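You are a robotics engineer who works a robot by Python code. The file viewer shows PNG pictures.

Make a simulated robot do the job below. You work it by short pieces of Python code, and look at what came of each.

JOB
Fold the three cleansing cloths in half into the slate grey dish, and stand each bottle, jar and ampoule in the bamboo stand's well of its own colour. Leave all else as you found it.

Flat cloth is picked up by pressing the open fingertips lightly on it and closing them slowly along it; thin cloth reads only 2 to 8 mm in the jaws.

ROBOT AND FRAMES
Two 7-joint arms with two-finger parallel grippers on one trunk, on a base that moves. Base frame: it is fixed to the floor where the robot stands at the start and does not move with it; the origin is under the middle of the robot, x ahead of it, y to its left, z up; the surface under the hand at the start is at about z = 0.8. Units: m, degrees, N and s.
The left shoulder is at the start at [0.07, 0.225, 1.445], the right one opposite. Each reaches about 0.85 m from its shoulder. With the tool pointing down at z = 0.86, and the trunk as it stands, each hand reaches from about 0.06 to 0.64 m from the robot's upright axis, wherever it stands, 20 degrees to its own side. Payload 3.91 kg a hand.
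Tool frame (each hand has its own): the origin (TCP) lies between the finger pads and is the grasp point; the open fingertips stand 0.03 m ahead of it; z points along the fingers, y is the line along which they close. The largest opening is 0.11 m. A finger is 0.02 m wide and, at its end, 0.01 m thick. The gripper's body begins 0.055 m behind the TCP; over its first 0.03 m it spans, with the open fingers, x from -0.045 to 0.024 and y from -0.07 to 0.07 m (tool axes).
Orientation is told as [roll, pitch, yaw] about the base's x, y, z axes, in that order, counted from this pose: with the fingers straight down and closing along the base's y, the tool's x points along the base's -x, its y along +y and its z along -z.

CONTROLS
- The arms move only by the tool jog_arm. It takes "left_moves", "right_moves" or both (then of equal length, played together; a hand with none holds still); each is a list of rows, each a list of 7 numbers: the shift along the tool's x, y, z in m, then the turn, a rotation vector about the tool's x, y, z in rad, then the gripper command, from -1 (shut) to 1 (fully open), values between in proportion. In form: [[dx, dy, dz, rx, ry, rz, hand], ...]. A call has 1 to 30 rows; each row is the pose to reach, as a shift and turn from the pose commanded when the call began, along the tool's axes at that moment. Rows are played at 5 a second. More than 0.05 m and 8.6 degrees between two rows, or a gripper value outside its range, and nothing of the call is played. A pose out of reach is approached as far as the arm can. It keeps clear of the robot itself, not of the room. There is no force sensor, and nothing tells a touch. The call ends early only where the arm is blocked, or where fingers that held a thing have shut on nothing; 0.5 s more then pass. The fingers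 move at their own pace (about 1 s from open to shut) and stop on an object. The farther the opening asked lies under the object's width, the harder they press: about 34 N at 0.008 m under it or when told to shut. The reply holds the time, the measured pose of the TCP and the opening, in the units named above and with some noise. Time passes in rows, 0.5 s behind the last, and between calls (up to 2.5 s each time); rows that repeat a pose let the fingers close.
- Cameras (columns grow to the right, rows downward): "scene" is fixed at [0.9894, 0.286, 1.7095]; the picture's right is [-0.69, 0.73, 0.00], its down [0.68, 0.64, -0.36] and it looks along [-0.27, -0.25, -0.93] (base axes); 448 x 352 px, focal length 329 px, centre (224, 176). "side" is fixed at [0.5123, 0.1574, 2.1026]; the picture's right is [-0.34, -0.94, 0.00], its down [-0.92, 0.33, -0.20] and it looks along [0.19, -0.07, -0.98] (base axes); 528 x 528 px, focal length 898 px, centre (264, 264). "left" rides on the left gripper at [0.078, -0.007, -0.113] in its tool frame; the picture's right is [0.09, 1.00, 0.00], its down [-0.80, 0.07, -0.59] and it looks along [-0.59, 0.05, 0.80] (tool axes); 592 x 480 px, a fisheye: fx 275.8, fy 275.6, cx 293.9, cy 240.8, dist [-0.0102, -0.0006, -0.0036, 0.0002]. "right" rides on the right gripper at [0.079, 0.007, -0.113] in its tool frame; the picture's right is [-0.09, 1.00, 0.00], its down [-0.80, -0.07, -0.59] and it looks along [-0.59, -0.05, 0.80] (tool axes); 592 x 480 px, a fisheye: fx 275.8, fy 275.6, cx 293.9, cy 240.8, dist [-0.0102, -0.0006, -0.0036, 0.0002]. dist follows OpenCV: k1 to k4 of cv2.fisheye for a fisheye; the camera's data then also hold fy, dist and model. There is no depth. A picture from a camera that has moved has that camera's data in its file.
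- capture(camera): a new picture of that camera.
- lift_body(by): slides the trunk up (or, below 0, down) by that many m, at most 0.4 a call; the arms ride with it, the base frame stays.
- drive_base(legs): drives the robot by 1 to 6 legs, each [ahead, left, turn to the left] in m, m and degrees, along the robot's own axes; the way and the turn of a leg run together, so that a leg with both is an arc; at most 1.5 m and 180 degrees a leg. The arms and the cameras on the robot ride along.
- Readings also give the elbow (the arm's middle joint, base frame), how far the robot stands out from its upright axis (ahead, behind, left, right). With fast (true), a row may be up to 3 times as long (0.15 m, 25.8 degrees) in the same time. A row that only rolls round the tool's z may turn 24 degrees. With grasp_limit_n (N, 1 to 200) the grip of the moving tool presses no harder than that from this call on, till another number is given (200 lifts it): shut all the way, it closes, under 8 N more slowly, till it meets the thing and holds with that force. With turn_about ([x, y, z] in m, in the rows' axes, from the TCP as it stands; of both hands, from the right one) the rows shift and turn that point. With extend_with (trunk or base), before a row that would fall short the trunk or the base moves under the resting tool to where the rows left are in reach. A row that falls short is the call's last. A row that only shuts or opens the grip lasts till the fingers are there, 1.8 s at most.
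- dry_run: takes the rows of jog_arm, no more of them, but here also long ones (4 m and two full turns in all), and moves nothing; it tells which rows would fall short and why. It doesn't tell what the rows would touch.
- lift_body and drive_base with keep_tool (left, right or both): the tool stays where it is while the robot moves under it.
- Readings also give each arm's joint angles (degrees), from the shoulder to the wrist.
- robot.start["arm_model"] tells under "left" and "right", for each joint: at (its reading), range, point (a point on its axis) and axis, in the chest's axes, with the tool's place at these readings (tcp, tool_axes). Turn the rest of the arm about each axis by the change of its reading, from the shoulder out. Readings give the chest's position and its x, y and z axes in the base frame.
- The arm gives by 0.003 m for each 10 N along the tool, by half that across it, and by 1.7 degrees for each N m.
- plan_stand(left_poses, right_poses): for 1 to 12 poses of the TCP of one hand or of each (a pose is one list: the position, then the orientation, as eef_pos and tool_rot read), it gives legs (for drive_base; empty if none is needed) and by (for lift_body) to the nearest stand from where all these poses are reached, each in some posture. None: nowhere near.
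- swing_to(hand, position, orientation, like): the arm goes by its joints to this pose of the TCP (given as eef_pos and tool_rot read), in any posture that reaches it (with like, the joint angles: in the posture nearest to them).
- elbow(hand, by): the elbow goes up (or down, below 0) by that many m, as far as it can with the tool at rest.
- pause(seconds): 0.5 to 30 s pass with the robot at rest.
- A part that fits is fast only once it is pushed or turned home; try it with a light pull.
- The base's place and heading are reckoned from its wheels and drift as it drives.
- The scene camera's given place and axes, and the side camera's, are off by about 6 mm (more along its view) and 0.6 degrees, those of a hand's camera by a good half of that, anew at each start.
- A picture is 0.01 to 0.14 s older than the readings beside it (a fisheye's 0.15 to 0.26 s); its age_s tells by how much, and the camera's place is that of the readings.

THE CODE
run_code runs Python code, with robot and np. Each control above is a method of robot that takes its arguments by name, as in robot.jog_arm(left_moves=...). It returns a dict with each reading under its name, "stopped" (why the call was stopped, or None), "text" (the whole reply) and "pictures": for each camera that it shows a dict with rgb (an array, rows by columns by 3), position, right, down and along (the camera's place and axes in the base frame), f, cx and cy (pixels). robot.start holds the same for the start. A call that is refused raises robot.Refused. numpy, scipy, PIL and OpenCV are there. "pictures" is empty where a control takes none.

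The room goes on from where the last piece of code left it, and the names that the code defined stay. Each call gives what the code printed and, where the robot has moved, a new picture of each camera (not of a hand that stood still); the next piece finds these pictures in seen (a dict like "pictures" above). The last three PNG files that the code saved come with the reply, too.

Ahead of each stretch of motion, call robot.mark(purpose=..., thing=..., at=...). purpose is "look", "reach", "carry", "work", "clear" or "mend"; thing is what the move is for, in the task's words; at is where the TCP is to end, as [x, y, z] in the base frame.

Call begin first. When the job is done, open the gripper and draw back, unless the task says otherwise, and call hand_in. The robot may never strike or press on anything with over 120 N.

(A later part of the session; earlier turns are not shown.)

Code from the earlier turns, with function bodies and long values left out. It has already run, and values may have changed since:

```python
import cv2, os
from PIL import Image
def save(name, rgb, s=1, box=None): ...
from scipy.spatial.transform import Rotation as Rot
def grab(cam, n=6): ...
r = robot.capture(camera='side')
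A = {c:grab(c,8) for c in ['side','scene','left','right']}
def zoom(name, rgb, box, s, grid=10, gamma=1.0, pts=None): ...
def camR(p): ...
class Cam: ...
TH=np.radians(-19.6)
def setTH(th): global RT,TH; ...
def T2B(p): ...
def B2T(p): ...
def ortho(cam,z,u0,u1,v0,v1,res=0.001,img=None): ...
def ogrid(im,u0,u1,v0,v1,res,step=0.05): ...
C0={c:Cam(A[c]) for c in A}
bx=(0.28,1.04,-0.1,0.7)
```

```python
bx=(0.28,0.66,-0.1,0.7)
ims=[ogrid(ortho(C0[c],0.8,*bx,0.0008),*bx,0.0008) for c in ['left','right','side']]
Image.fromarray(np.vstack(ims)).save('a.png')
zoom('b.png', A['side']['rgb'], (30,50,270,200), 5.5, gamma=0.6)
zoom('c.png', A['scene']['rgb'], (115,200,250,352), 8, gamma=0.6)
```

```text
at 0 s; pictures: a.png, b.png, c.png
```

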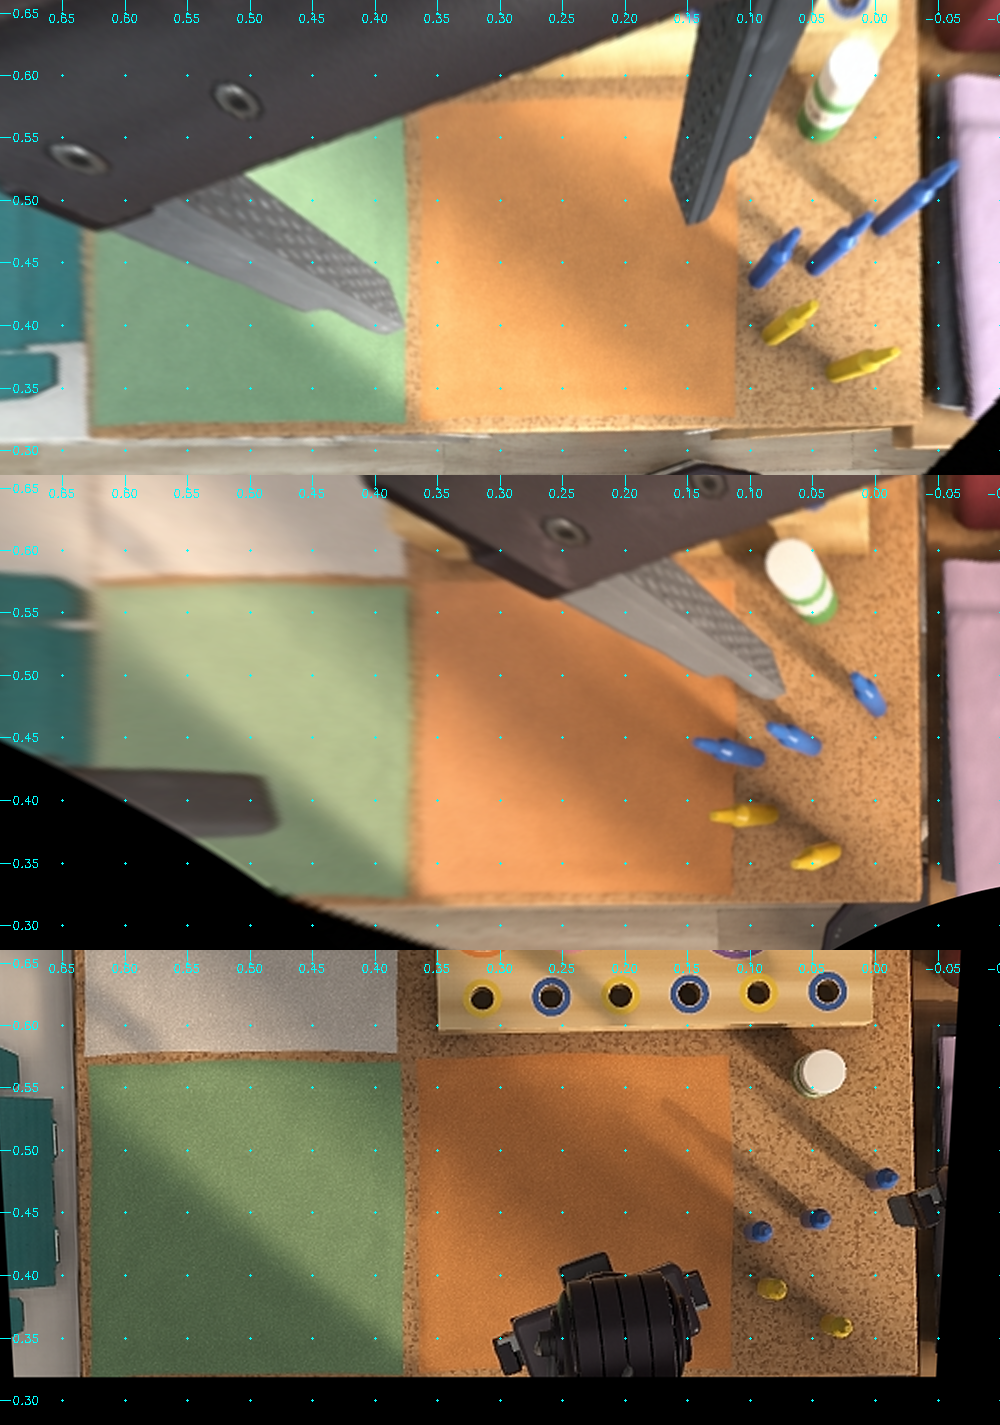

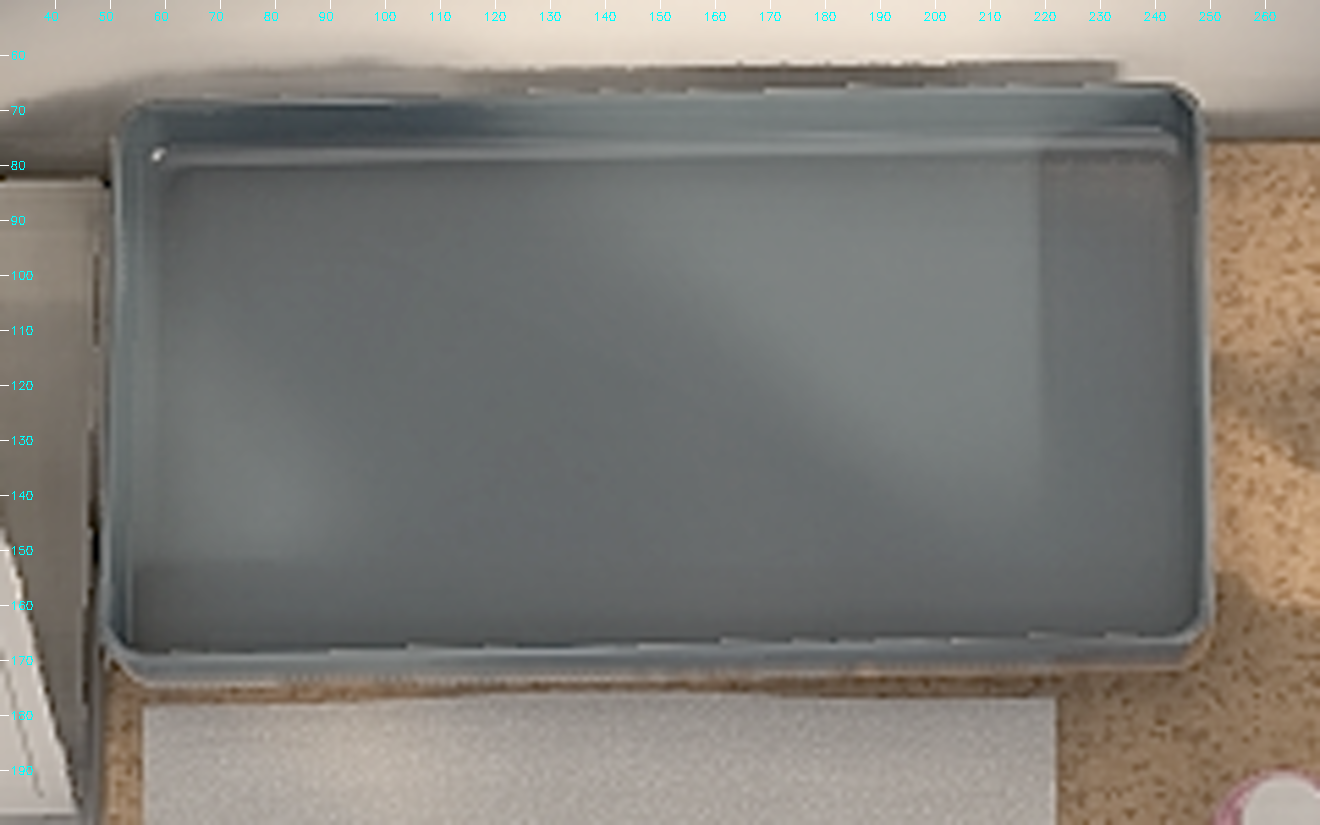

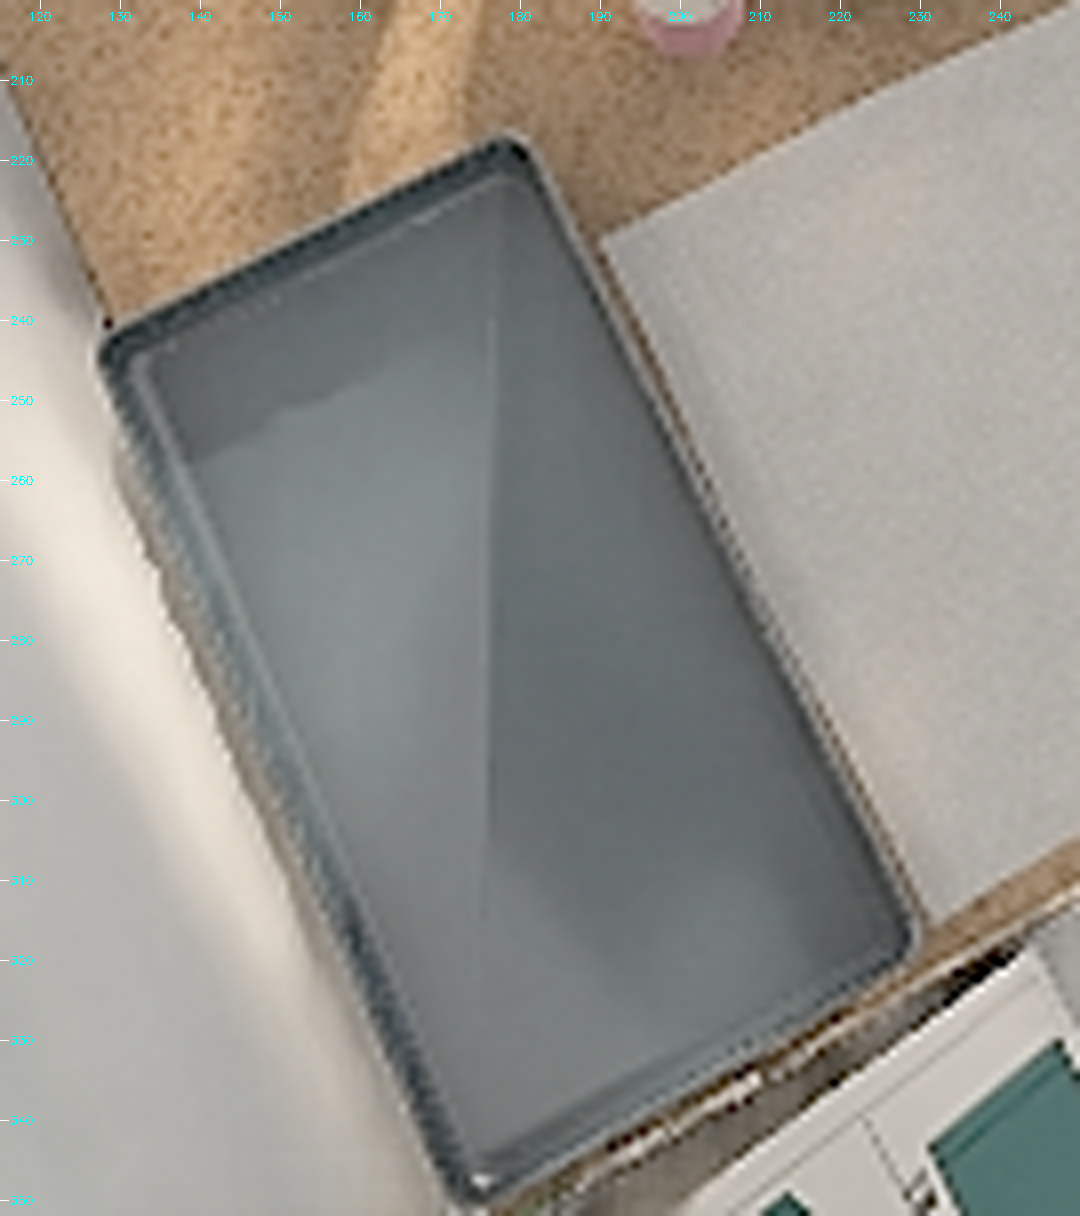

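```python
from scipy.optimize import least_squares
from scipy import sparse
CAL = {'side':np.zeros(6),'scene':np.zeros(6),'left':np.zeros(6),'right':np.zeros(6)}
ODO = {0:np.zeros(3)}      # per stand: true = Rz(yaw)(told-pivot)+pivot+(dx,dy)
PIV = {0:np.zeros(3)}
ZT = 0.8
VIEWS = {}
def addview(name, cam, p, stand=0): VIEWS[name]=dict(cam=cam,p=p,stand=stand)
def mkcam(cam,p,stand,cal=None,odo=None):
    cal=CAL if cal is None else cal; odo=ODO if odo is None else odo
    R=camR(p); t=np.array(p['position'],float); d=cal[cam]
    t=t+R@d[:3]; R=R@Rot.from_rotvec(d[3:]).as_matrix()
    if cam in('left','right'):
        o=odo[stand]; Rz=Rot.from_euler('z',o[2]).as_matrix()
        t=Rz@(t-PIV[stand])+PIV[stand]+[o[0],o[1],0]; R=Rz@R
    return Cam(p,R,t)
def VC(name,cal=None,odo=None):
    v=VIEWS[name]; return mkcam(v['cam'],v['p'],v['stand'],cal,odo)
for c in A: addview(c+'0',c,A[c])
def hp(im,s1=1.0,s2=5):
    g=np.log(cv2.cvtColor(im,cv2.COLOR_RGB2GRAY).astype(np.float32)+8)
    return cv2.GaussianBlur(g,(0,0),s1)-cv2.GaussianBlur(g,(0,0),s2)
def corkmask(im):
    h=cv2.cvtColor(cv2.GaussianBlur(im,(0,0),1.0),cv2.COLOR_RGB2HSV)
    return (h[...,0]>=7)&(h[...,0]<=19)&(h[...,1]>60)&(h[...,1]<175)&(h[...,2]>45)
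def match(n1,n2,bx,z=None,res=0.001,half=12,srch=10,step=14,thr=0.55,mask=True,s1=1.0,excl=None):
    z=ZT if z is None else z
    c1,c2=VC(n1),VC(n2); o1,o2=ortho(c1,z,*bx,res),ortho(c2,z,*bx,res); h1,h2=hp(o1,s1),hp(o2,s1)
    m=(corkmask(o1)&corkmask(o2)) if mask else np.ones(h1.shape,bool)
    out=[]
    for i in range(half+srch,h1.shape[0]-half-srch,step):
        for j in range(half+srch,h1.shape[1]-half-srch,step):
            if m[i-half:i+half+1,j-half:j+half+1].mean()<0.97: continue
            u=bx[1]-(i+.5)*res; v=bx[3]-(j+.5)*res
            if excl is not None and excl(u,v): continue
            t=h1[i-half:i+half+1,j-half:j+half+1]; S=h2[i-half-srch:i+half+srch+1,j-half-srch:j+half+srch+1]
            r=cv2.matchTemplate(S,t,cv2.TM_CCOEFF_NORMED); a,b=np.unravel_index(r.argmax(),r.shape)
            if r[a,b]<thr or a in(0,2*srch) or b in (0,2*srch): continue
            da=0.5*(r[a-1,b]-r[a+1,b])/(r[a-1,b]-2*r[a,b]+r[a+1,b]); db=0.5*(r[a,b-1]-r[a,b+1])/(r[a,b-1]-2*r[a,b]+r[a,b+1])
            du=-(a+da-srch)*res; dv=-(b+db-srch)*res
            out.append((u,v,du,dv,r[a,b]))
    out=np.array(out).reshape(-1,5)
    if len(out)==0: return dict(n1=n1,n2=n2,q1=np.zeros((0,2)),q2=np.zeros((0,2)),raw=out)
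    X1=T2B(np.c_[out[:,0],out[:,1],np.full(len(out),z)]); X2=T2B(np.c_[out[:,0]+out[:,2],out[:,1]+out[:,3],np.full(len(out),z)])
    return dict(n1=n1,n2=n2,q1=c1.proj(X1),q2=c2.proj(X2),raw=out)
bx=(0.30,0.62,-0.06,0.135)
for a,b in [('left0','side0'),('right0','side0'),('left0','right0')]:
    M=match(a,b,bx,step=10); print(a,b,len(M['raw'])); print((M['raw']*[1,1,1000,1000,1])[::4])
M=match('scene0','side0',(0.7,1.02,-0.06,0.36),half=20,s1=1.5,thr=0.4,step=20); print(len(M['raw'])); print((M['raw']*[1,1,1000,1000,1])[::3])
```

```text
left0 side0 136
[[ 0.5975 -0.0175 -3.2488  4.3677  0.804 ]
 [ 0.5675 -0.0075 -3.1409  4.9262  0.8013]
 [ 0.5475 -0.0075 -3.1315  4.8014  0.7647]
 [ 0.5375  0.0125 -2.7428  4.6824  0.7923]
 [ 0.5275  0.0825 -2.5659  3.9929  0.7787]
 [ 0.5275  0.0425 -3.0205  4.1259  0.8431]
 [ 0.5275  0.0025 -2.6368  4.6578  0.7533]
 [ 0.5175  0.0725 -2.4701  3.7709  0.8258]
 [ 0.5175  0.0325 -2.8316  4.0811  0.8611]
 [ 0.5075  0.1025 -2.527   3.6762  0.774 ]
 [ 0.5075  0.0625 -2.44    3.987   0.8302]
 [ 0.5075  0.0225 -2.8475  4.2608  0.8474]
 [ 0.4975  0.0825 -2.3258  3.969   0.859 ]
 [ 0.4975  0.0425 -2.5339  4.0862  0.8691]
 [ 0.4875  0.1025 -2.2183  3.74    0.8907]
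 [ 0.4775  0.1125 -2.1885  3.4749  0.8987]
 [ 0.4575  0.1125 -2.126   3.0723  0.8431]
 [ 0.4275  0.0225 -1.7949  4.0578  0.8476]
 [ 0.4275 -0.0175 -4.8205 -1.0871  0.7774]
 [ 0.4175  0.0125 -1.6979  4.144   0.8679]
 [ 0.4075  0.1125 -1.8401  3.5325  0.8646]
 [ 0.4075  0.0125 -1.6658  4.1149  0.8673]
 [ 0.3975  0.1125 -1.4338  3.2573  0.8793]
 [ 0.3975  0.0025 -1.6867  4.2612  0.8556]
 [ 0.3875  0.0425 -1.3884  3.6767  0.8915]
 [ 0.3775  0.1025 -1.372   3.1113  0.8903]
 [ 0.3675  0.0925 -1.4162  3.4019  0.8606]
 [ 0.3575  0.1125 -1.3076  3.0177  0.903 ]
 [ 0.3575  0.0725 -1.2711  3.4575  0.9006]
 [ 0.3475  0.1025 -1.1383  3.0718  0.9296]
 [ 0.3475  0.0625 -1.234   3.4686  0.9128]
 [ 0.3475 -0.0175 -1.0181  4.0521  0.8284]
 [ 0.3375  0.0725 -0.6968  3.3356  0.6405]
 [ 0.3375  0.0025 -0.4401  4.0439  0.5612]]
right0 side0 165
[[ 0.5975  0.0325  1.0441  5.0187  0.6307]
 [ 0.5875  0.1125 -2.2787  2.043   0.6583]
 [ 0.5875  0.0025  1.8017  3.9086  0.7285]
 [ 0.5775  0.0025  2.081   3.7816  0.7784]
 [ 0.5675  0.0925 -5.7167 -4.4015  0.5831]
 [ 0.5575  0.1025  1.2352  4.7864  0.623 ]
 [ 0.5575 -0.0175  2.3885  4.0146  0.8139]
 [ 0.5475 -0.0075  2.2624  3.6943  0.8445]
 [ 0.5375  0.0125  2.1856  3.6509  0.729 ]
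 [ 0.5275  0.0725  1.4561  3.3191  0.7001]
 [ 0.5275  0.0325  1.6702  3.584   0.8394]
 [ 0.5275 -0.0075  2.0639  3.3729  0.891 ]
 [ 0.5175  0.0425  1.8507  3.5529  0.8812]
 [ 0.5175  0.0025  1.9934  3.3221  0.8607]
 [ 0.5075  0.0525  1.4109  2.9878  0.9238]
 [ 0.5075 -0.0175  2.2173  3.4753  0.8098]
 [ 0.4975  0.0325  1.948   3.5093  0.8677]
 [ 0.4875  0.0425  1.6105  3.1964  0.9141]
 [ 0.4775  0.0525  1.5012  3.0796  0.8955]
 [ 0.4675  0.1025  1.1294  3.0776  0.7206]
 [ 0.4575  0.0225  1.8644  2.655   0.7225]
 [ 0.4475  0.0025  1.966   2.7517  0.8543]
 [ 0.4275  0.0225  1.7621  2.3255  0.8504]
 [ 0.4275 -0.0175  2.2535  2.3908  0.5534]
 [ 0.4175  0.0425  1.4428  2.4065  0.8521]
 [ 0.4175  0.0025  1.7184  2.2875  0.9056]
 [ 0.4075  0.0625  1.2252  2.2202  0.864 ]
 [ 0.4075  0.0225  1.6666  2.1721  0.9271]
 [ 0.4075 -0.0175  2.006   2.3731  0.8699]
 [ 0.3975  0.0225  1.5297  2.1706  0.9116]
 [ 0.3975 -0.0175  1.9758  2.2923  0.8597]
 [ 0.3875  0.0225  1.5544  2.0617  0.908 ]
 [ 0.3875 -0.0175  1.9675  2.0398  0.8579]
 [ 0.3775  0.0025  1.7546  1.8     0.9024]
 [ 0.3675  0.0925  0.7216  2.1468  0.6045]
 [ 0.3675 -0.0075  1.7868  1.6852  0.9199]
 [ 0.3575  0.0925  0.8645  1.9808  0.904 ]
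 [ 0.3575 -0.0175  1.9086  1.7778  0.8414]
 [ 0.3475  0.0825  0.8826  1.8863  0.8932]
 [ 0.3375  0.1025  0.9291  1.7132  0.7031]
 [ 0.3375  0.0125  1.3206  1.3246  0.7896]
 [ 0.3375 -0.0275  2.5552  3.9493  0.8861]]
left0 right0 124
[[ 0.5975 -0.0175  5.9577 -3.1677  0.695 ]
 [ 0.5675 -0.0075 -5.4036  1.1491  0.8751]
 [ 0.5575 -0.0175 -5.8391 -3.041   0.7825]
 [ 0.5475 -0.0175 -4.4979 -3.0813  0.7818]
 [ 0.5375  0.0025 -4.9467  1.2967  0.8731]
 [ 0.5275  0.0625 -4.3364  0.4422  0.8316]
 [ 0.5275  0.0225 -4.4598  1.1744  0.9088]
 [ 0.5175  0.0625 -4.347   0.3986  0.8674]
 [ 0.5175  0.0225 -4.0358  1.2169  0.8689]
 [ 0.5075  0.0525 -4.051   0.8355  0.9545]
 [ 0.4975  0.0525 -3.8611  0.9758  0.952 ]
 [ 0.4775  0.1125 -3.1917  1.1653  0.9152]
 [ 0.4475  0.0025 -3.8704  1.7971  0.9291]
 [ 0.4375  0.0125 -3.6153  1.8824  0.9316]
 [ 0.4275  0.0325 -3.1871  1.4812  0.7928]
 [ 0.4275 -0.0075 -3.6624  2.1531  0.9254]
 [ 0.4175  0.0125 -3.3554  1.8985  0.943 ]
 [ 0.4175 -0.0275 -0.5991 -4.4278  0.7689]
 [ 0.4075  0.0025 -3.4106  2.0215  0.9299]
 [ 0.3975  0.0225 -3.1096  1.8707  0.9734]
 [ 0.3975 -0.0175 -3.5975  1.6942  0.7539]
 [ 0.3875  0.0225 -2.6356  1.9753  0.7364]
 [ 0.3675  0.0925 -2.523   1.0127  0.6313]
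 [ 0.3575  0.1025 -1.9819  1.1549  0.7945]
 [ 0.3575 -0.0275 -4.2843  1.0141  0.8844]
 [ 0.3475  0.0825 -2.0557  1.4194  0.958 ]
 [ 0.3475 -0.0275 -1.8279  0.8484  0.8445]
 [ 0.3375  0.0825 -1.9575  1.4502  0.963 ]
 [ 0.3375 -0.0075 -2.3207  2.7319  0.8258]
 [ 0.3275  0.1025 -3.4698  1.2472  0.7203]
 [ 0.3275  0.0625 -3.0141  1.9444  0.7864]]
115
[[ 0.9695  0.3095 -2.2115 -1.84    0.8602]
 [ 0.9695  0.2495 -1.9897 -2.5732  0.8554]
 [ 0.9695  0.1895 -1.6297 -3.4055  0.8651]
 [ 0.9695  0.1295 -1.6651 -4.188   0.817 ]
 [ 0.9695  0.0695 -1.412  -5.0151  0.8378]
 [ 0.9695  0.0095 -1.1973 -5.5367  0.7852]
 [ 0.9495  0.2695 -2.3364 -2.2529  0.8863]
 [ 0.9495  0.2095 -2.1859 -3.0385  0.8975]
 [ 0.9495  0.1495 -1.8561 -3.9028  0.861 ]
 [ 0.9495  0.0895 -1.6885 -4.7944  0.8651]
 [ 0.9495  0.0295 -1.3711 -5.3595  0.798 ]
 [ 0.9295  0.2895 -2.5578 -2.3011  0.8476]
 [ 0.9295  0.2295 -2.3222 -3.0102  0.8941]
 [ 0.9295  0.1695 -2.3586 -3.5895  0.8676]
 [ 0.9295  0.1095 -1.9314 -4.712   0.8748]
 [ 0.9295  0.0495 -1.5427 -5.2243  0.8235]
 [ 0.9095  0.3095 -2.6522 -2.2288  0.828 ]
 [ 0.9095  0.2495 -2.5633 -2.8413  0.8406]
 [ 0.9095  0.1895 -2.5135 -3.6776  0.8525]
 [ 0.9095  0.1295 -2.2381 -4.2914  0.8524]
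 [ 0.9095  0.0695 -2.0573 -5.0324  0.822 ]
 [ 0.8895  0.2895 -2.6324 -2.7805  0.8521]
 [ 0.8895  0.1695 -2.6323 -3.9698  0.8777]
 [ 0.8895  0.1095 -2.4929 -4.7299  0.804 ]
 [ 0.8695  0.3095 -2.8109 -2.5264  0.7159]
 [ 0.8695  0.1895 -2.6718 -3.712   0.8137]
 [ 0.8695  0.1295 -2.7788 -4.5676  0.8356]
 [ 0.8495  0.3095 -2.536  -3.0026  0.6436]
 [ 0.8495  0.1895 -3.0459 -3.8503  0.7618]
 [ 0.8495  0.1295 -3.0346 -4.8491  0.8962]
 [ 0.8295  0.3095 -2.5778 -2.9375  0.57  ]
 [ 0.8295  0.2295 -3.2166 -3.3166  0.7302]
 [ 0.8295  0.1695 -3.0794 -4.3144  0.752 ]
 [ 0.8095  0.2695 -2.6944 -3.9819  0.7416]
 [ 0.8095  0.2095 -2.0767 -3.2406  0.565 ]
 [ 0.8095  0.0495 -2.8938 -6.0638  0.727 ]
 [ 0.7895  0.1695  8.8996  8.8815  0.5344]
 [ 0.7695  0.0295 -3.382  -6.5628  0.7645]
 [ 0.7495  0.0095 -3.244  -6.9065  0.5118]]
at 0 s; pictures: none, as the robot has not moved
```

```python
PTS = {
 'tY1':{'right0':(422.5,67.0),'left0':(99.5,78.25),'side0':(476.2,499.3),'scene0':(274.25,66)},
 'tY2':{'right0':(458.25,122.5),'left0':(133.25,117.5),'side0':(437.7,476.8),'scene0':(274.5,79.75)},
 'tB1':{'right0':(446.5,170.25),'left0':(134.5,162.5),'side0':(428,443),'scene0':(263.9,88.75)},
 'tB2':{'right0':(402.5,164.25),'left0':(99.75,159),'side0':(460.8,435.8),'scene0':(254.4,79)},
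 'tB3':{'right0':(334.5,179),'left0':(65.5,172.25),'side0':(498.2,412.3),'scene0':(238.1,70)},
 'cG':{'right0':(348.5,248),'left0':(103.5,230),'side0':(457,353.2),'scene0':(222.1,95.6)},
 'cP':{'scene0':(131.25,126),'side0':(465.2,151.2)},
 'cO':{'scene0':(165.9,131.6),'side0':(405.4,194.4)},
 'cBr':{'scene0':(184.4,157.75),'side0':(339.4,206.8)},
 'cPk':{'scene0':(198.5,187.75),'side0':(263.6,198)},
 'tY3':{'scene0':(159,186.9),'side0':(310.4,146.6)},
 'wO':{'side0':(268.5,271.8),'scene0':(226.5,182.9)},
 'wPk':{'side0':(315.6,270.8),'scene0':(215.6,163.75)},
 'wBr':{'side0':(358.5,270.0),'scene0':(206.1,147.25)},
 'wP':{'side0':(406.2,269.2),'scene0':(196,129.5)},
 'wG':{'side0':(455.1,268.2),'scene0':(186,112)},
 'wy1':{'side0':(268.1,313.0),'scene0':(245,174.25)},
 'wb1':{'side0':(305.9,312.2),'scene0':(236,159.4)},
 'wy2':{'side0':(343.6,311.4),'scene0':(227.4,145)},
 'wb2':{'side0':(381.3,310.8),'scene0':(219.1,131)},
 'wy3':{'side0':(419.0,310.2),'scene0':(210.9,117.6)},
 'wb3':{'side0':(456.7,309.4),'scene0':(203.25,104.75),'left0':(106.25,255)},
}
R0=np.diag([-1.,1,-1])
def rpy2R(rpy): return Rot.from_euler('xyz',rpy,degrees=True).as_matrix()@R0
def R2rpy(R): return Rot.from_matrix(R@R0.T).as_euler('xyz',degrees=True)
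def toolpt(st,hand,q): return np.array(st[hand+'_eef_pos'])+rpy2R(st[hand+'_tool_rot'])@np.array(q)
S0=robot.start
KNOWN=[('scene0',(249.1,55.9),toolpt(S0,'right',[0,0.06,0.03]),0,0.8),('scene0',(220,34.75),toolpt(S0,'right',[0,-0.06,0.03]),0,0.8),
       ('scene0',(295,85.25),toolpt(S0,'left',[0,-0.06,0.03]),0,0.8),('scene0',(329.75,111),toolpt(S0,'left',[0,0.06,0.03]),0,0.8)]
def tri(obs,cams=None):
    Am=np.zeros((3,3)); b=np.zeros(3)
    for n,q in obs.items():
        c=cams[n] if cams else VC(n); d=c.ray(q); w=(c.fx/np.linalg.norm(c.t-np.array([.6,0,.85])))**2 if not c.fish else (c.fx/0.35)**2
        Pm=(np.eye(3)-np.outer(d,d))*w; Am+=Pm; b+=Pm@c.t
    return np.linalg.solve(Am,b)
MATCH=[]
def odo_apply(X,stand,odo=None):
    o=(ODO if odo is None else odo)[stand]; return Rot.from_euler('z',o[2]).apply(X-PIV[stand])+PIV[stand]+[o[0],o[1],0]
def odo_inv(X,stand):
    o=ODO[stand]; return Rot.from_euler('z',-o[2]).apply(X-PIV[stand]-[o[0],o[1],0])+PIV[stand]
def solveBA(verbose=True):
    global ZT
    cn=['side','scene','left','right']; sn=[s for s in ODO if s!=0]; hv=[n for n in VIEWS if VIEWS[n]['cam'] in('left','right')]
    x0=np.concatenate([CAL[c] for c in cn]+[[ZT]]+[ODO[s] for s in sn]+[VIEWS[n].get('d',np.zeros(6)) for n in hv])
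    def unpack(x):
        cal={c:x[6*i:6*i+6] for i,c in enumerate(cn)}; odo={0:np.zeros(3)}
        for i,s in enumerate(sn): odo[s]=x[25+3*i:28+3*i]
        k=25+3*len(sn); dv={n:x[k+6*i:k+6*i+6] for i,n in enumerate(hv)}
        return cal,x[24],odo,dv
    def res(x):
        cal,z,odo,dv=unpack(x); cams={n:VC(n,cal,odo) for n in VIEWS}; r=[]
        for n in hv:
            c=cams[n]; c.t=c.t+dv[n][:3]; c.R=Rot.from_rotvec(dv[n][3:]).as_matrix()@c.R
            r.append(dv[n]/np.array([.0005]*3+[np.radians(.07)]*3))
        for c in cn:
            s=1 if c in('side','scene') else 0.55
            r.append(cal[c]/(s*np.array([.004,.004,.007]+[np.radians(.4)]*3)))
        r.append([(z-0.8)/0.005])
        for s in sn: r.append(odo[s]/np.array([.01,.01,np.radians(1)]))
        for M in MATCH:
            if len(M['q1'])==0: continue
            d=(cams[M['n1']].onz(M['q1'],z)-cams[M['n2']].onz(M['q2'],z))[:,:2]
            w=1/(M.get('sig',0.0003)*max(1,np.sqrt(len(d)/15)))
            e=np.linalg.norm(d,axis=1,keepdims=True); d=d*np.sqrt(np.log1p((e/0.0005)**2)+1e-12)/(e/0.0005+1e-6)
            r.append((d*w).ravel())
        for k,obs in PTS.items():
            X=tri(obs,cams)
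            for n,q in obs.items(): r.append((cams[n].proj(X)-q)/(0.3 if k[0]=='w' else 0.6))
        for n,q,X,st,sg in KNOWN: r.append((cams[n].proj(odo_apply(X,st,odo))-q)/sg)
        return np.concatenate(r)
    sol=least_squares(res,x0,x_scale=0.001)
    cal,z,odo,dv=unpack(sol.x); CAL.update(cal); ODO.update(odo); ZT=z
    for n in hv: VIEWS[n]['d']=dv[n]
    cov=np.linalg.inv(sol.jac.T@sol.jac); sd=np.sqrt(np.diag(cov))
    if verbose:
        print('cost',sol.cost,'n',len(sol.fun),'ZT',ZT,'+-',sd[24])
        for i,c in enumerate(cn): print(c,CAL[c][:3]*1000,np.degrees(CAL[c][3:]),'sd',sd[6*i:6*i+3]*1000,np.degrees(sd[6*i+3:6*i+6]))
        for i,s in enumerate(sn): print('odo',s,ODO[s][:2]*1000,np.degrees(ODO[s][2]),sd[25+3*i:27+3*i]*1000)
def rematch0():
    bx=(0.30,0.62,-0.06,0.135)
    return [match('left0','side0',bx,step=10,thr=0.75),match('right0','side0',bx,step=10,thr=0.75),match('left0','right0',bx,step=10,thr=0.8),
            dict(match('scene0','side0',(0.28,1.02,-0.06,0.40),half=20,s1=1.5,thr=0.7,step=15),sig=0.0004)]
MATCH=rematch0(); solveBA(False); MATCH=rematch0(); solveBA()
for M in rematch0(): print(M['n1'],M['n2'],len(M['raw']),np.median(np.abs(M['raw'][:,2:4]),0)*1000)
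for k,o in PTS.items():
    X=tri(o); print(k,B2T(X),[np.round(VC(n).proj(X)-q,1) for n,q in o.items()])
for n,q,X,st,sg in KNOWN: print(VC(n).proj(X)-q)
```

```text
cost 42.09881789304915 n 1319 ZT 0.8007392491897402 +- 0.0017915223187032112
side [1.6512 2.7476 1.3187] [0.0735 0.0229 0.2498] sd [2.954  2.7821 4.0897] [0.1237 0.1345 0.1276]
scene [ 1.1448 -1.4407 -7.1161] [0.3478 0.1249 0.0797] sd [2.3763 2.4048 3.5502] [0.131  0.1203 0.123 ]
left [ 1.8638 -1.7764  1.0952] [0.0355 0.033  0.154 ] sd [1.1698 1.5314 1.3376] [0.1134 0.1259 0.1322]
right [ 1.496   1.0752 -0.1729] [ 0.0416  0.2022 -0.2103] sd [1.421  1.5069 1.2584] [0.1349 0.1471 0.1375]
left0 side0 121 [0.2254 0.1522]
right0 side0 135 [0.0878 0.0988]
left0 right0 99 [0.1833 0.1196]
scene0 side0 226 [0.0948 0.0756]
tY1 [0.3589 0.0367 0.8661] [array([-0.4,  0.4]), array([ 0.1, -0. ]), array([-0.1,  0. ]), array([ 0.6, -0.5])]
tY2 [0.3881 0.0865 0.8664] [array([-0.1,  0.4]), array([-0.1,  0. ]), array([0.2, 0.2]), array([0.4, 0.4])]
tB1 [0.433  0.0971 0.8651] [array([-0. ,  0.4]), array([ 0.6, -0.2]), array([ 0.4, -0.1]), array([ 0.3, -0.5])]
tB2 [0.4425 0.0526 0.8654] [array([0.2, 0. ]), array([ 0.2, -0.1]), array([ 0.3, -0.2]), array([ 0.1, -0.1])]
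tB3 [0.4734 0.0004 0.8663] [array([0.4, 0.6]), array([-0. , -0.5]), array([ 0.4, -0.1]), array([0. , 0.5])]
cG [0.5558 0.0481 0.8438] [array([-0. ,  1.6]), array([ 0.2, -1.2]), array([0.1, 0.2]), array([-0.1,  0.1])]
cP [0.8509 0.0233 0.8486] [array([0.1, 0. ]), array([ 0., -0.])]
cO [0.7698 0.1222 0.9045] [array([0.2, 0.1]), array([ 0.1, -0.1])]
cBr [0.7562 0.2126 0.8904] [array([0.1, 0. ]), array([ 0., -0.])]
cPk [0.7622 0.3183 0.9154] [array([-0.1, -0. ]), array([-0.,  0.])]
tY3 [0.8524 0.2504 0.8677] [array([0.3, 0.1]), array([ 0.1, -0.1])]
wO [0.6761 0.3116 0.8298] [array([ 0., -0.]), array([0., 0.])]
wPk [0.6771 0.2437 0.8305] [array([-0.,  0.]), array([-0., -0.])]
wBr [0.6782 0.1817 0.8298] [array([-0.,  0.]), array([-0.1, -0. ])]
wP [0.679  0.1129 0.8299] [array([-0.,  0.]), array([-0.1, -0. ])]
wG [0.6801 0.0424 0.8307] [array([-0.,  0.]), array([-0., -0.])]
wy1 [0.616  0.3125 0.8302] [array([-0.,  0.]), array([-0., -0.])]
wb1 [0.617  0.2585 0.8299] [array([-0.,  0.]), array([-0., -0.])]
wy2 [0.6178 0.2046 0.8304] [array([-0.,  0.]), array([-0.1, -0. ])]
wb2 [0.6184 0.1508 0.8311] [array([-0.,  0.]), array([-0., -0.])]
wy3 [0.6192 0.0967 0.8305] [array([ 0., -0.]), array([0.1, 0. ])]
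wb3 [0.6201 0.0427 0.83  ] [array([0., 0.]), array([-0.,  0.]), array([-0.,  0.])]
[-0.1058  0.6255]
[-0.0701  0.5224]
[ 0.6536 -0.0598]
[ 0.7419 -0.6616]
at 0 s; pictures: none, as the robot has not moved
```

```python
setTH(np.radians(-18.73))
W={k:B2T(tri(o)) for k,o in PTS.items()}
for k in W: print(k,W[k])
bx=(0.28,1.04,0.05,0.75)
Image.fromarray(ogrid(ortho(VC('side0'),ZT,*bx,0.0006),*bx,0.0006)).save('a.png')
Image.fromarray(ogrid(ortho(VC('scene0'),ZT,*bx,0.0006),*bx,0.0006)).save('b.png')
zoom('c.png', A['right']['rgb'], (440,200,592,460), 5, gamma=0.9)
# dish rim: outer edge points in both fixed cameras
sd_={'far':[(300/5.5+30,96/5.5+50),(1100/5.5+30,85/5.5+50)],'near':[(300/5.5+30,652/5.5+50),(1100/5.5+30,636/5.5+50)],'left':[(114/5.5+30,200/5.5+50),(106/5.5+30,580/5.5+50)],'right':[(1205/5.5+30,180/5.5+50),(1212/5.5+30,580/5.5+50)]}
sc_={'far':[(118/8+115,410/8+200),(415/8+115,1130/8+200)],'near':[(556/8+115,200/8+200),(895/8+115,870/8+200)],'right':[(170/8+115,296/8+200),(450/8+115,156/8+200)],'left':[(560/8+115,1170/8+200),(850/8+115,995/8+200)]}
for z in (0.82,0.825,0.83,0.835):
    print(z)
    for k in sd_: print('  ',k,B2T(VC('side0').onz(np.array(sd_[k]),z))[:,:2].ravel(),B2T(VC('scene0').onz(np.array(sc_[k]),z))[:,:2].ravel())
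```

```text
tY1 [0.3595 0.0313 0.8661]
tY2 [0.3894 0.0806 0.8664]
tB1 [0.4344 0.0905 0.8651]
tB2 [0.4433 0.0458 0.8654]
tB3 [ 0.4733 -0.0068  0.8663]
cG [0.5565 0.0397 0.8438]
cP [0.8511 0.0104 0.8486]
cO [0.7716 0.1105 0.9045]
cBr [0.7594 0.2011 0.8904]
cPk [0.767  0.3067 0.9154]
tY3 [0.8561 0.2374 0.8677]
wO [0.6807 0.3013 0.8298]
wPk [0.6807 0.2334 0.8305]
wBr [0.6808 0.1714 0.8298]
wP [0.6807 0.1025 0.8299]
wG [0.6806 0.032  0.8307]
wy1 [0.6207 0.3031 0.8302]
wb1 [0.6208 0.2491 0.8299]
wy2 [0.6209 0.1952 0.8304]
wb2 [0.6206 0.1414 0.8311]
wy3 [0.6206 0.0873 0.8305]
wb3 [0.6207 0.0333 0.83  ]
0.82
   far [1.0055 0.5753 1.0045 0.3535] [1.0014 0.3485 1.0033 0.5935]
   near [0.8446 0.5719 0.8449 0.3553] [0.8406 0.353  0.839  0.5977]
   left [0.9758 0.626  0.866  0.625 ] [0.9689 0.6242 0.8684 0.6228]
   right [0.9759 0.3248 0.8602 0.3247] [0.9712 0.321  0.8664 0.3215]
0.825
   far [1.0033 0.5743 1.0022 0.3533] [1.0005 0.3498 1.0024 0.5935]
   near [0.8429 0.5709 0.8433 0.3552] [0.8406 0.3543 0.839  0.5977]
   left [0.9737 0.6248 0.8643 0.6238] [0.9682 0.624  0.8683 0.6227]
   right [0.9737 0.3248 0.8585 0.3247] [0.9705 0.3225 0.8663 0.323 ]
0.83
   far [1.001  0.5732 1.     0.3532] [0.9996 0.3512 1.0015 0.5934]
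   near [0.8413 0.5699 0.8417 0.355 ] [0.8406 0.3556 0.8391 0.5976]
   left [0.9716 0.6235 0.8626 0.6226] [0.9675 0.6238 0.8682 0.6225]
   right [0.9716 0.3247 0.8568 0.3246] [0.9698 0.324  0.8662 0.3245]
0.835
   far [0.9988 0.5722 0.9978 0.353 ] [0.9987 0.3525 1.0006 0.5934]
   near [0.8397 0.5689 0.8401 0.3548] [0.8406 0.357  0.8391 0.5976]
   left [0.9694 0.6223 0.8609 0.6214] [0.9669 0.6236 0.868  0.6223]
   right [0.9695 0.3246 0.8552 0.3246] [0.9691 0.3255 0.866  0.326 ]
at 0 s; pictures: a.png, b.png, c.png
```

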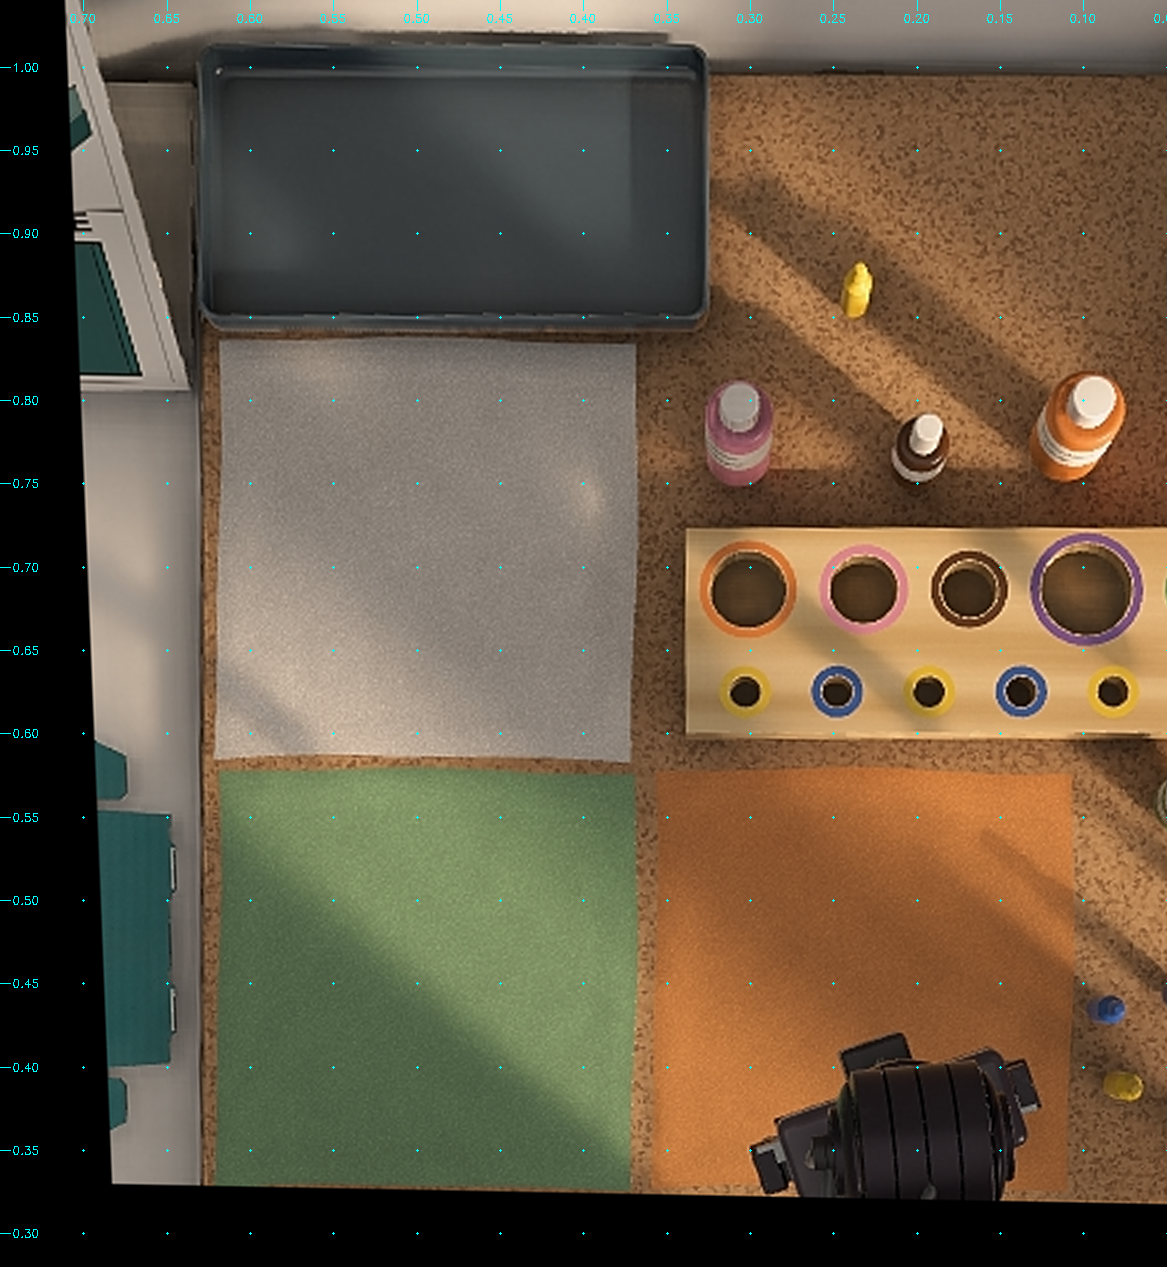

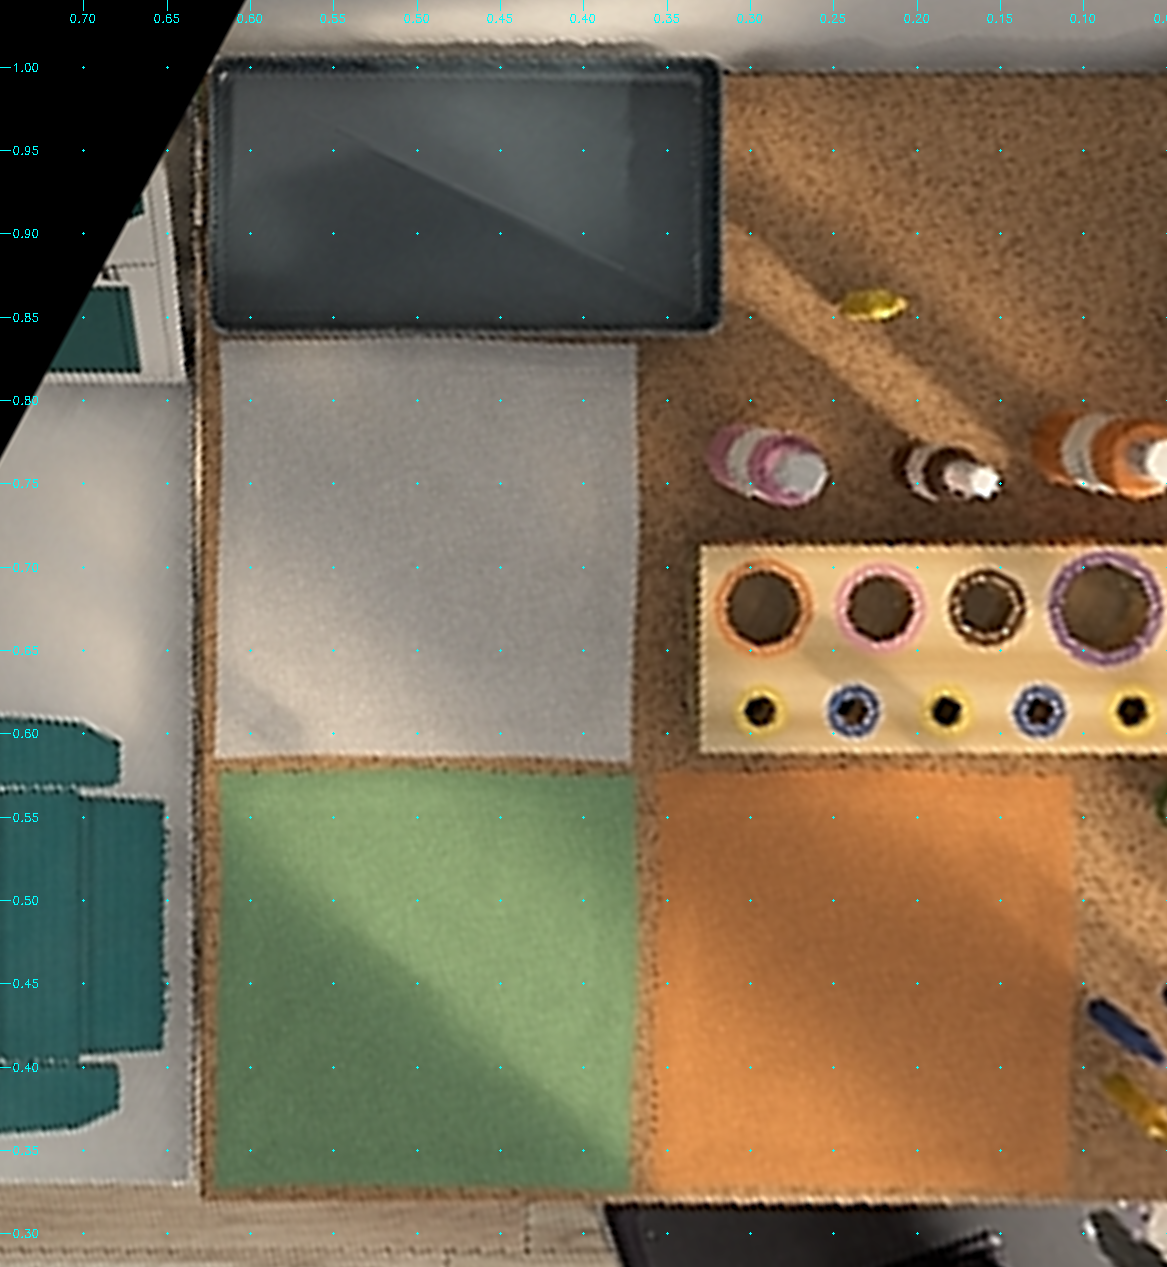

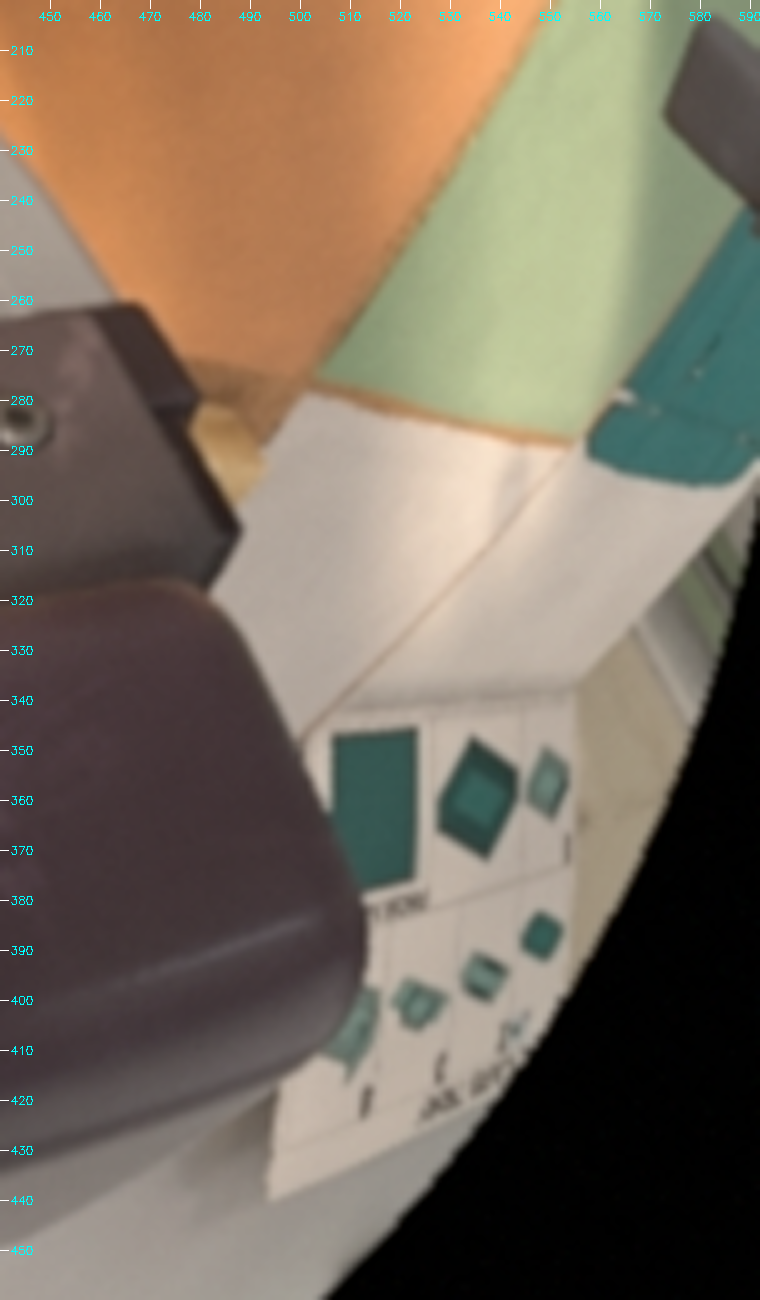

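```python
def onplane(c,q,axis,val):
    o=B2T(c.t); d=B2T(c.ray(np.array(q,float))); return o+d*((val-o[axis])/d[axis])
def o2px(view,x,y,bx=(0.28,1.04,0.05,0.75),res=0.0006): return VC(view).proj(T2B([bx[1]-y*res,bx[3]-x*res,ZT]))
print('card bottom',B2T(tri({'side0':o2px('side0',191,390),'scene0':o2px('scene0',187,382)})))
print('card mid',B2T(tri({'side0':o2px('side0',123,211),'scene0':o2px('scene0',157,263)})))
print('card top',onplane(VC('right0'),(493.8,440),1,0.64))
# column foot plate & base in robot frame
c=VC('scene0')
for z in (0.15,0.2,0.25,0.3):
    print(z,[np.round(c.onz(np.array(q),z)[:2],3) for q in [(280+381/7,828/7),(280+190/7,692/7),(280+483/7,720/7),(280+580/7,800/7),(280+570/7,962/7),(280+452/7,1095/7)]])
# arm model
AM=robot.start['arm_model']
def fk(hand,q,full=False):
    m=AM[hand]; R=np.eye(3); t=np.zeros(3); pts=[]; axs=[]
    for i in range(7):
        a=np.array(m['axis'][i]); a=a/np.linalg.norm(a); p=np.array(m['point'][i])
        pts.append(R@p+t); axs.append(R@a)
        Ri=Rot.from_rotvec(a*np.radians(q[i]-m['at'][i])).as_matrix()
        t=R@(p-Ri@p)+t; R=R@Ri
    P=R@np.array(m['tcp'])+t; Rt=R@np.array(m['tool_axes']).T
    return (P,Rt,np.array(pts),np.array(axs)) if full else (P,Rt)
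def ik(hand,P,Rt,q0,margin=4,it=80,wn=0.0):
    m=AM[hand]; lo=np.array(m['range'])[:,0]+margin; hi=np.array(m['range'])[:,1]-margin; q=np.clip(np.array(q0,float),lo,hi)
    for k in range(it):
        p,R,pts,axs=fk(hand,q,True); e=np.r_[P-p,0.2*Rot.from_matrix(Rt@R.T).as_rotvec()]
        if np.linalg.norm(e)<2e-4: break
        J=np.vstack([np.cross(axs,p-pts).T,0.2*axs.T]); free=np.ones(7,bool)
        for rep in range(3):
            Jf=J*free; dq=Jf.T@np.linalg.solve(Jf@Jf.T+2e-4*np.eye(6),e)
            bad=((q<=lo+1e-6)&(dq<0))|((q>=hi-1e-6)&(dq>0))
            if not bad.any(): break
            free&=~bad
        dq*=min(1,0.25/np.abs(dq).max()); q=np.clip(q+np.degrees(dq),lo,hi)
    return q,np.linalg.norm(e)
for h in('left','right'): print(fk(h,AM[h]['at']))
help(robot.jog_arm); print([a for a in dir(robot) if not a.startswith('_')])
```

```text
card bottom [0.8101 0.6388 0.7866]
card mid [0.8781 0.6493 0.8964]
card top [0.9518 0.64   1.0338]
0.15 [array([-0.135,  0.072]), array([-0.132, -0.116]), array([-0.273,  0.072]), array([-0.263,  0.172]), array([-0.137,  0.249]), array([0.018, 0.248])]
0.2 [array([-0.099,  0.079]), array([-0.097, -0.103]), array([-0.232,  0.079]), array([-0.223,  0.175]), array([-0.101,  0.25 ]), array([0.049, 0.25 ])]
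0.25 [array([-0.063,  0.086]), array([-0.061, -0.09 ]), array([-0.192,  0.086]), array([-0.183,  0.179]), array([-0.065,  0.251]), array([0.08 , 0.251])]
0.3 [array([-0.027,  0.093]), array([-0.025, -0.078]), array([-0.152,  0.093]), array([-0.143,  0.183]), array([-0.029,  0.252]), array([0.111, 0.252])]
(array([ 0.4263,  0.1011, -0.455 ]), array([[-1.    , -0.0002,  0.0041],
       [-0.0002,  1.    , -0.0003],
       [-0.0041, -0.0003, -1.    ]]))
(array([ 0.4238, -0.193 , -0.4775]), array([[-1.    ,  0.0022,  0.0038],
       [ 0.0022,  1.    , -0.0018],
       [-0.0038, -0.0018, -1.    ]]))
Help on function call in module __main__:

call(**given)

['Refused', 'start']
at 0 s; pictures: none, as the robot has not moved
```

```python
from scipy.interpolate import PchipInterpolator
from scipy.spatial.transform import Slerp
CMD={h:[np.array(S0[h+'_eef_pos'],float),rpy2R(S0[h+'_tool_rot']),0.11] for h in('left','right')}
ST=S0; STAND=0; LOG=[]
def sync(r,hands=('left','right')):
    for h in hands: CMD[h][0]=np.array(r[h+'_eef_pos'],float); CMD[h][1]=rpy2R(r[h+'_tool_rot'])
def g_of(w): return float(np.clip(2*w/0.11-1,-1,1))
def rows_of(h,poses,start=None):
    P,R,_=CMD[h] if start is None else start
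    return [[*map(float,R.T@(p-P)),*map(float,Rot.from_matrix(R.T@Q).as_rotvec()),g_of(w)] for p,Q,w in poses]
def chk(h,poses):
    a=[CMD[h]]+list(poses); d=[np.linalg.norm(a[i+1][0]-a[i][0]) for i in range(len(poses))]
    t=[np.degrees(Rot.from_matrix(a[i][1].T@a[i+1][1]).magnitude()) for i in range(len(poses))]
    return len(poses),round(max(d),4),round(max(t),2)
def brief(r):
    print('t',r['time_s'],'stopped',r['stopped'],'base',r['robot x, y, heading'],'chest',r['chest position'])
    for h in('left','right'):
        print(' ',h,'uvz',B2T(odo_apply(np.array(r[h+'_eef_pos']),STAND)),'err mm',np.round((np.array(r[h+'_eef_pos'])-CMD[h][0])*1000,1),'rot',r[h+'_tool_rot'],'w',r[h+'_grip_width'],'q',r[h+'_joint angles'],'elb',B2T(r[h+'_elbow']))
def play(left=None,right=None,quiet=False,**kw):
    global ST
    a={}
    if left is not None: a['left_moves']=rows_of('left',left)
    if right is not None: a['right_moves']=rows_of('right',right)
    r=robot.jog_arm(**a,**kw); ST=r; LOG.append(r)
    for h,ps in(('left',left),('right',right)):
        if ps is not None: CMD[h]=[ps[-1][0].copy(),ps[-1][1].copy(),ps[-1][2]]
    if not quiet or r['stopped']: brief(r)
    if r['stopped']: print(r['text'])
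    return r
def dry(left=None,right=None):
    a={}
    if left is not None: a['left_moves']=rows_of('left',left)
    if right is not None: a['right_moves']=rows_of('right',right)
    r=robot.dry_run(**a); print(r['text']); return r
def path(start,way):
    """way: list of (rows, P, R, width); smooth (monotone cubic) path that starts and ends at rest"""
    ks=np.r_[0,np.cumsum([w[0] for w in way])]; Ps=np.array([start[0]]+[w[1] for w in way]); ws=np.array([start[2]]+[w[3] for w in way])
    Rs=[start[1]]+[w[2] for w in way]
    kk=np.r_[-1,ks,ks[-1]+1]; pad=lambda a:np.concatenate([a[:1],a,a[-1:]])
    fp=PchipInterpolator(kk,pad(B2T(Ps))); sl=Slerp(ks,Rot.from_matrix(Rs)); out=[]
    for k in range(1,ks[-1]+1):
        out.append((T2B(fp(k)),sl(k).as_matrix(),float(np.interp(k,ks,ws))))
    return out
tgt=np.array([0.31,0.19,1.0])
L=path(CMD['left'],[(6,tgt,rpy2R([0,0,0]),0.045)])
print(chk('left',L)); dry(left=L)
robot.mark(purpose='look',thing='room for the base under the table',at=tgt.tolist())
r=play(left=L); print(r['text'])
p=grab('left',6); addview('left1','left',p); zoom('a.png',p['rgb'],(0,0,592,320),2.3,grid=20,gamma=0.7)
```

```text
(6, np.float64(0.0365), np.float64(0.02))
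every row is in reach
t 2.3 stopped None base [-0.0004, -0.0027, -0.1] chest [0.0029, -0.0, 1.4451]
  left uvz [0.2306 0.2793 0.9998] err mm [-1.9  0.4 -0.2] rot [-0.2, 0.0, 0.0] w 0.0451 q [-27.6, 2.4, -5.9, 124.1, -3.9, -96.2, 10.2] elb [-0.1241  0.2071  1.17  ]
  right uvz [ 0.4684 -0.0452  0.9647] err mm [-0.1  0.3  0.1] rot [-0.1, 0.2, -0.1] w 0.1099 q [-4.1, -0.1, -3.7, 99.0, -5.2, -95.0, 9.0] elb [ 0.136  -0.1894  1.145 ]
time_s: 2.3
left_eef_pos: [0.3081, 0.1904, 0.9998]
left_tool_rot: [-0.2, 0.0, 0.0]
left_grip_width: 0.0451
left_joint angles: [-27.6, 2.4, -5.9, 124.1, -3.9, -96.2, 10.2]
left_elbow: [-0.051, 0.236, 1.17]
right_eef_pos: [0.4291, -0.1932, 0.9647]
right_tool_rot: [-0.1, 0.2, -0.1]
right_grip_width: 0.1099
right_joint angles: [-4.1, -0.1, -3.7, 99.0, -5.2, -95.0, 9.0]
right_elbow: [0.068, -0.223, 1.145]
left joints allow a turn about the tool's z of: [0.0, -200.0]
trunk travel left (down, up): [-0.94, 0.0]
robot x, y, heading: [-0.0004, -0.0027, -0.1]
stands out: [0.47, 0.26, 0.29, 0.28]
chest position: [0.0029, -0.0, 1.4451]
chest axes: [[1.0, 0.0, -0.002], [0.0, 1.0, 0.0], [0.002, 0.0, 1.0]]
at 2 s; pictures: scene, left, side, a.png
```

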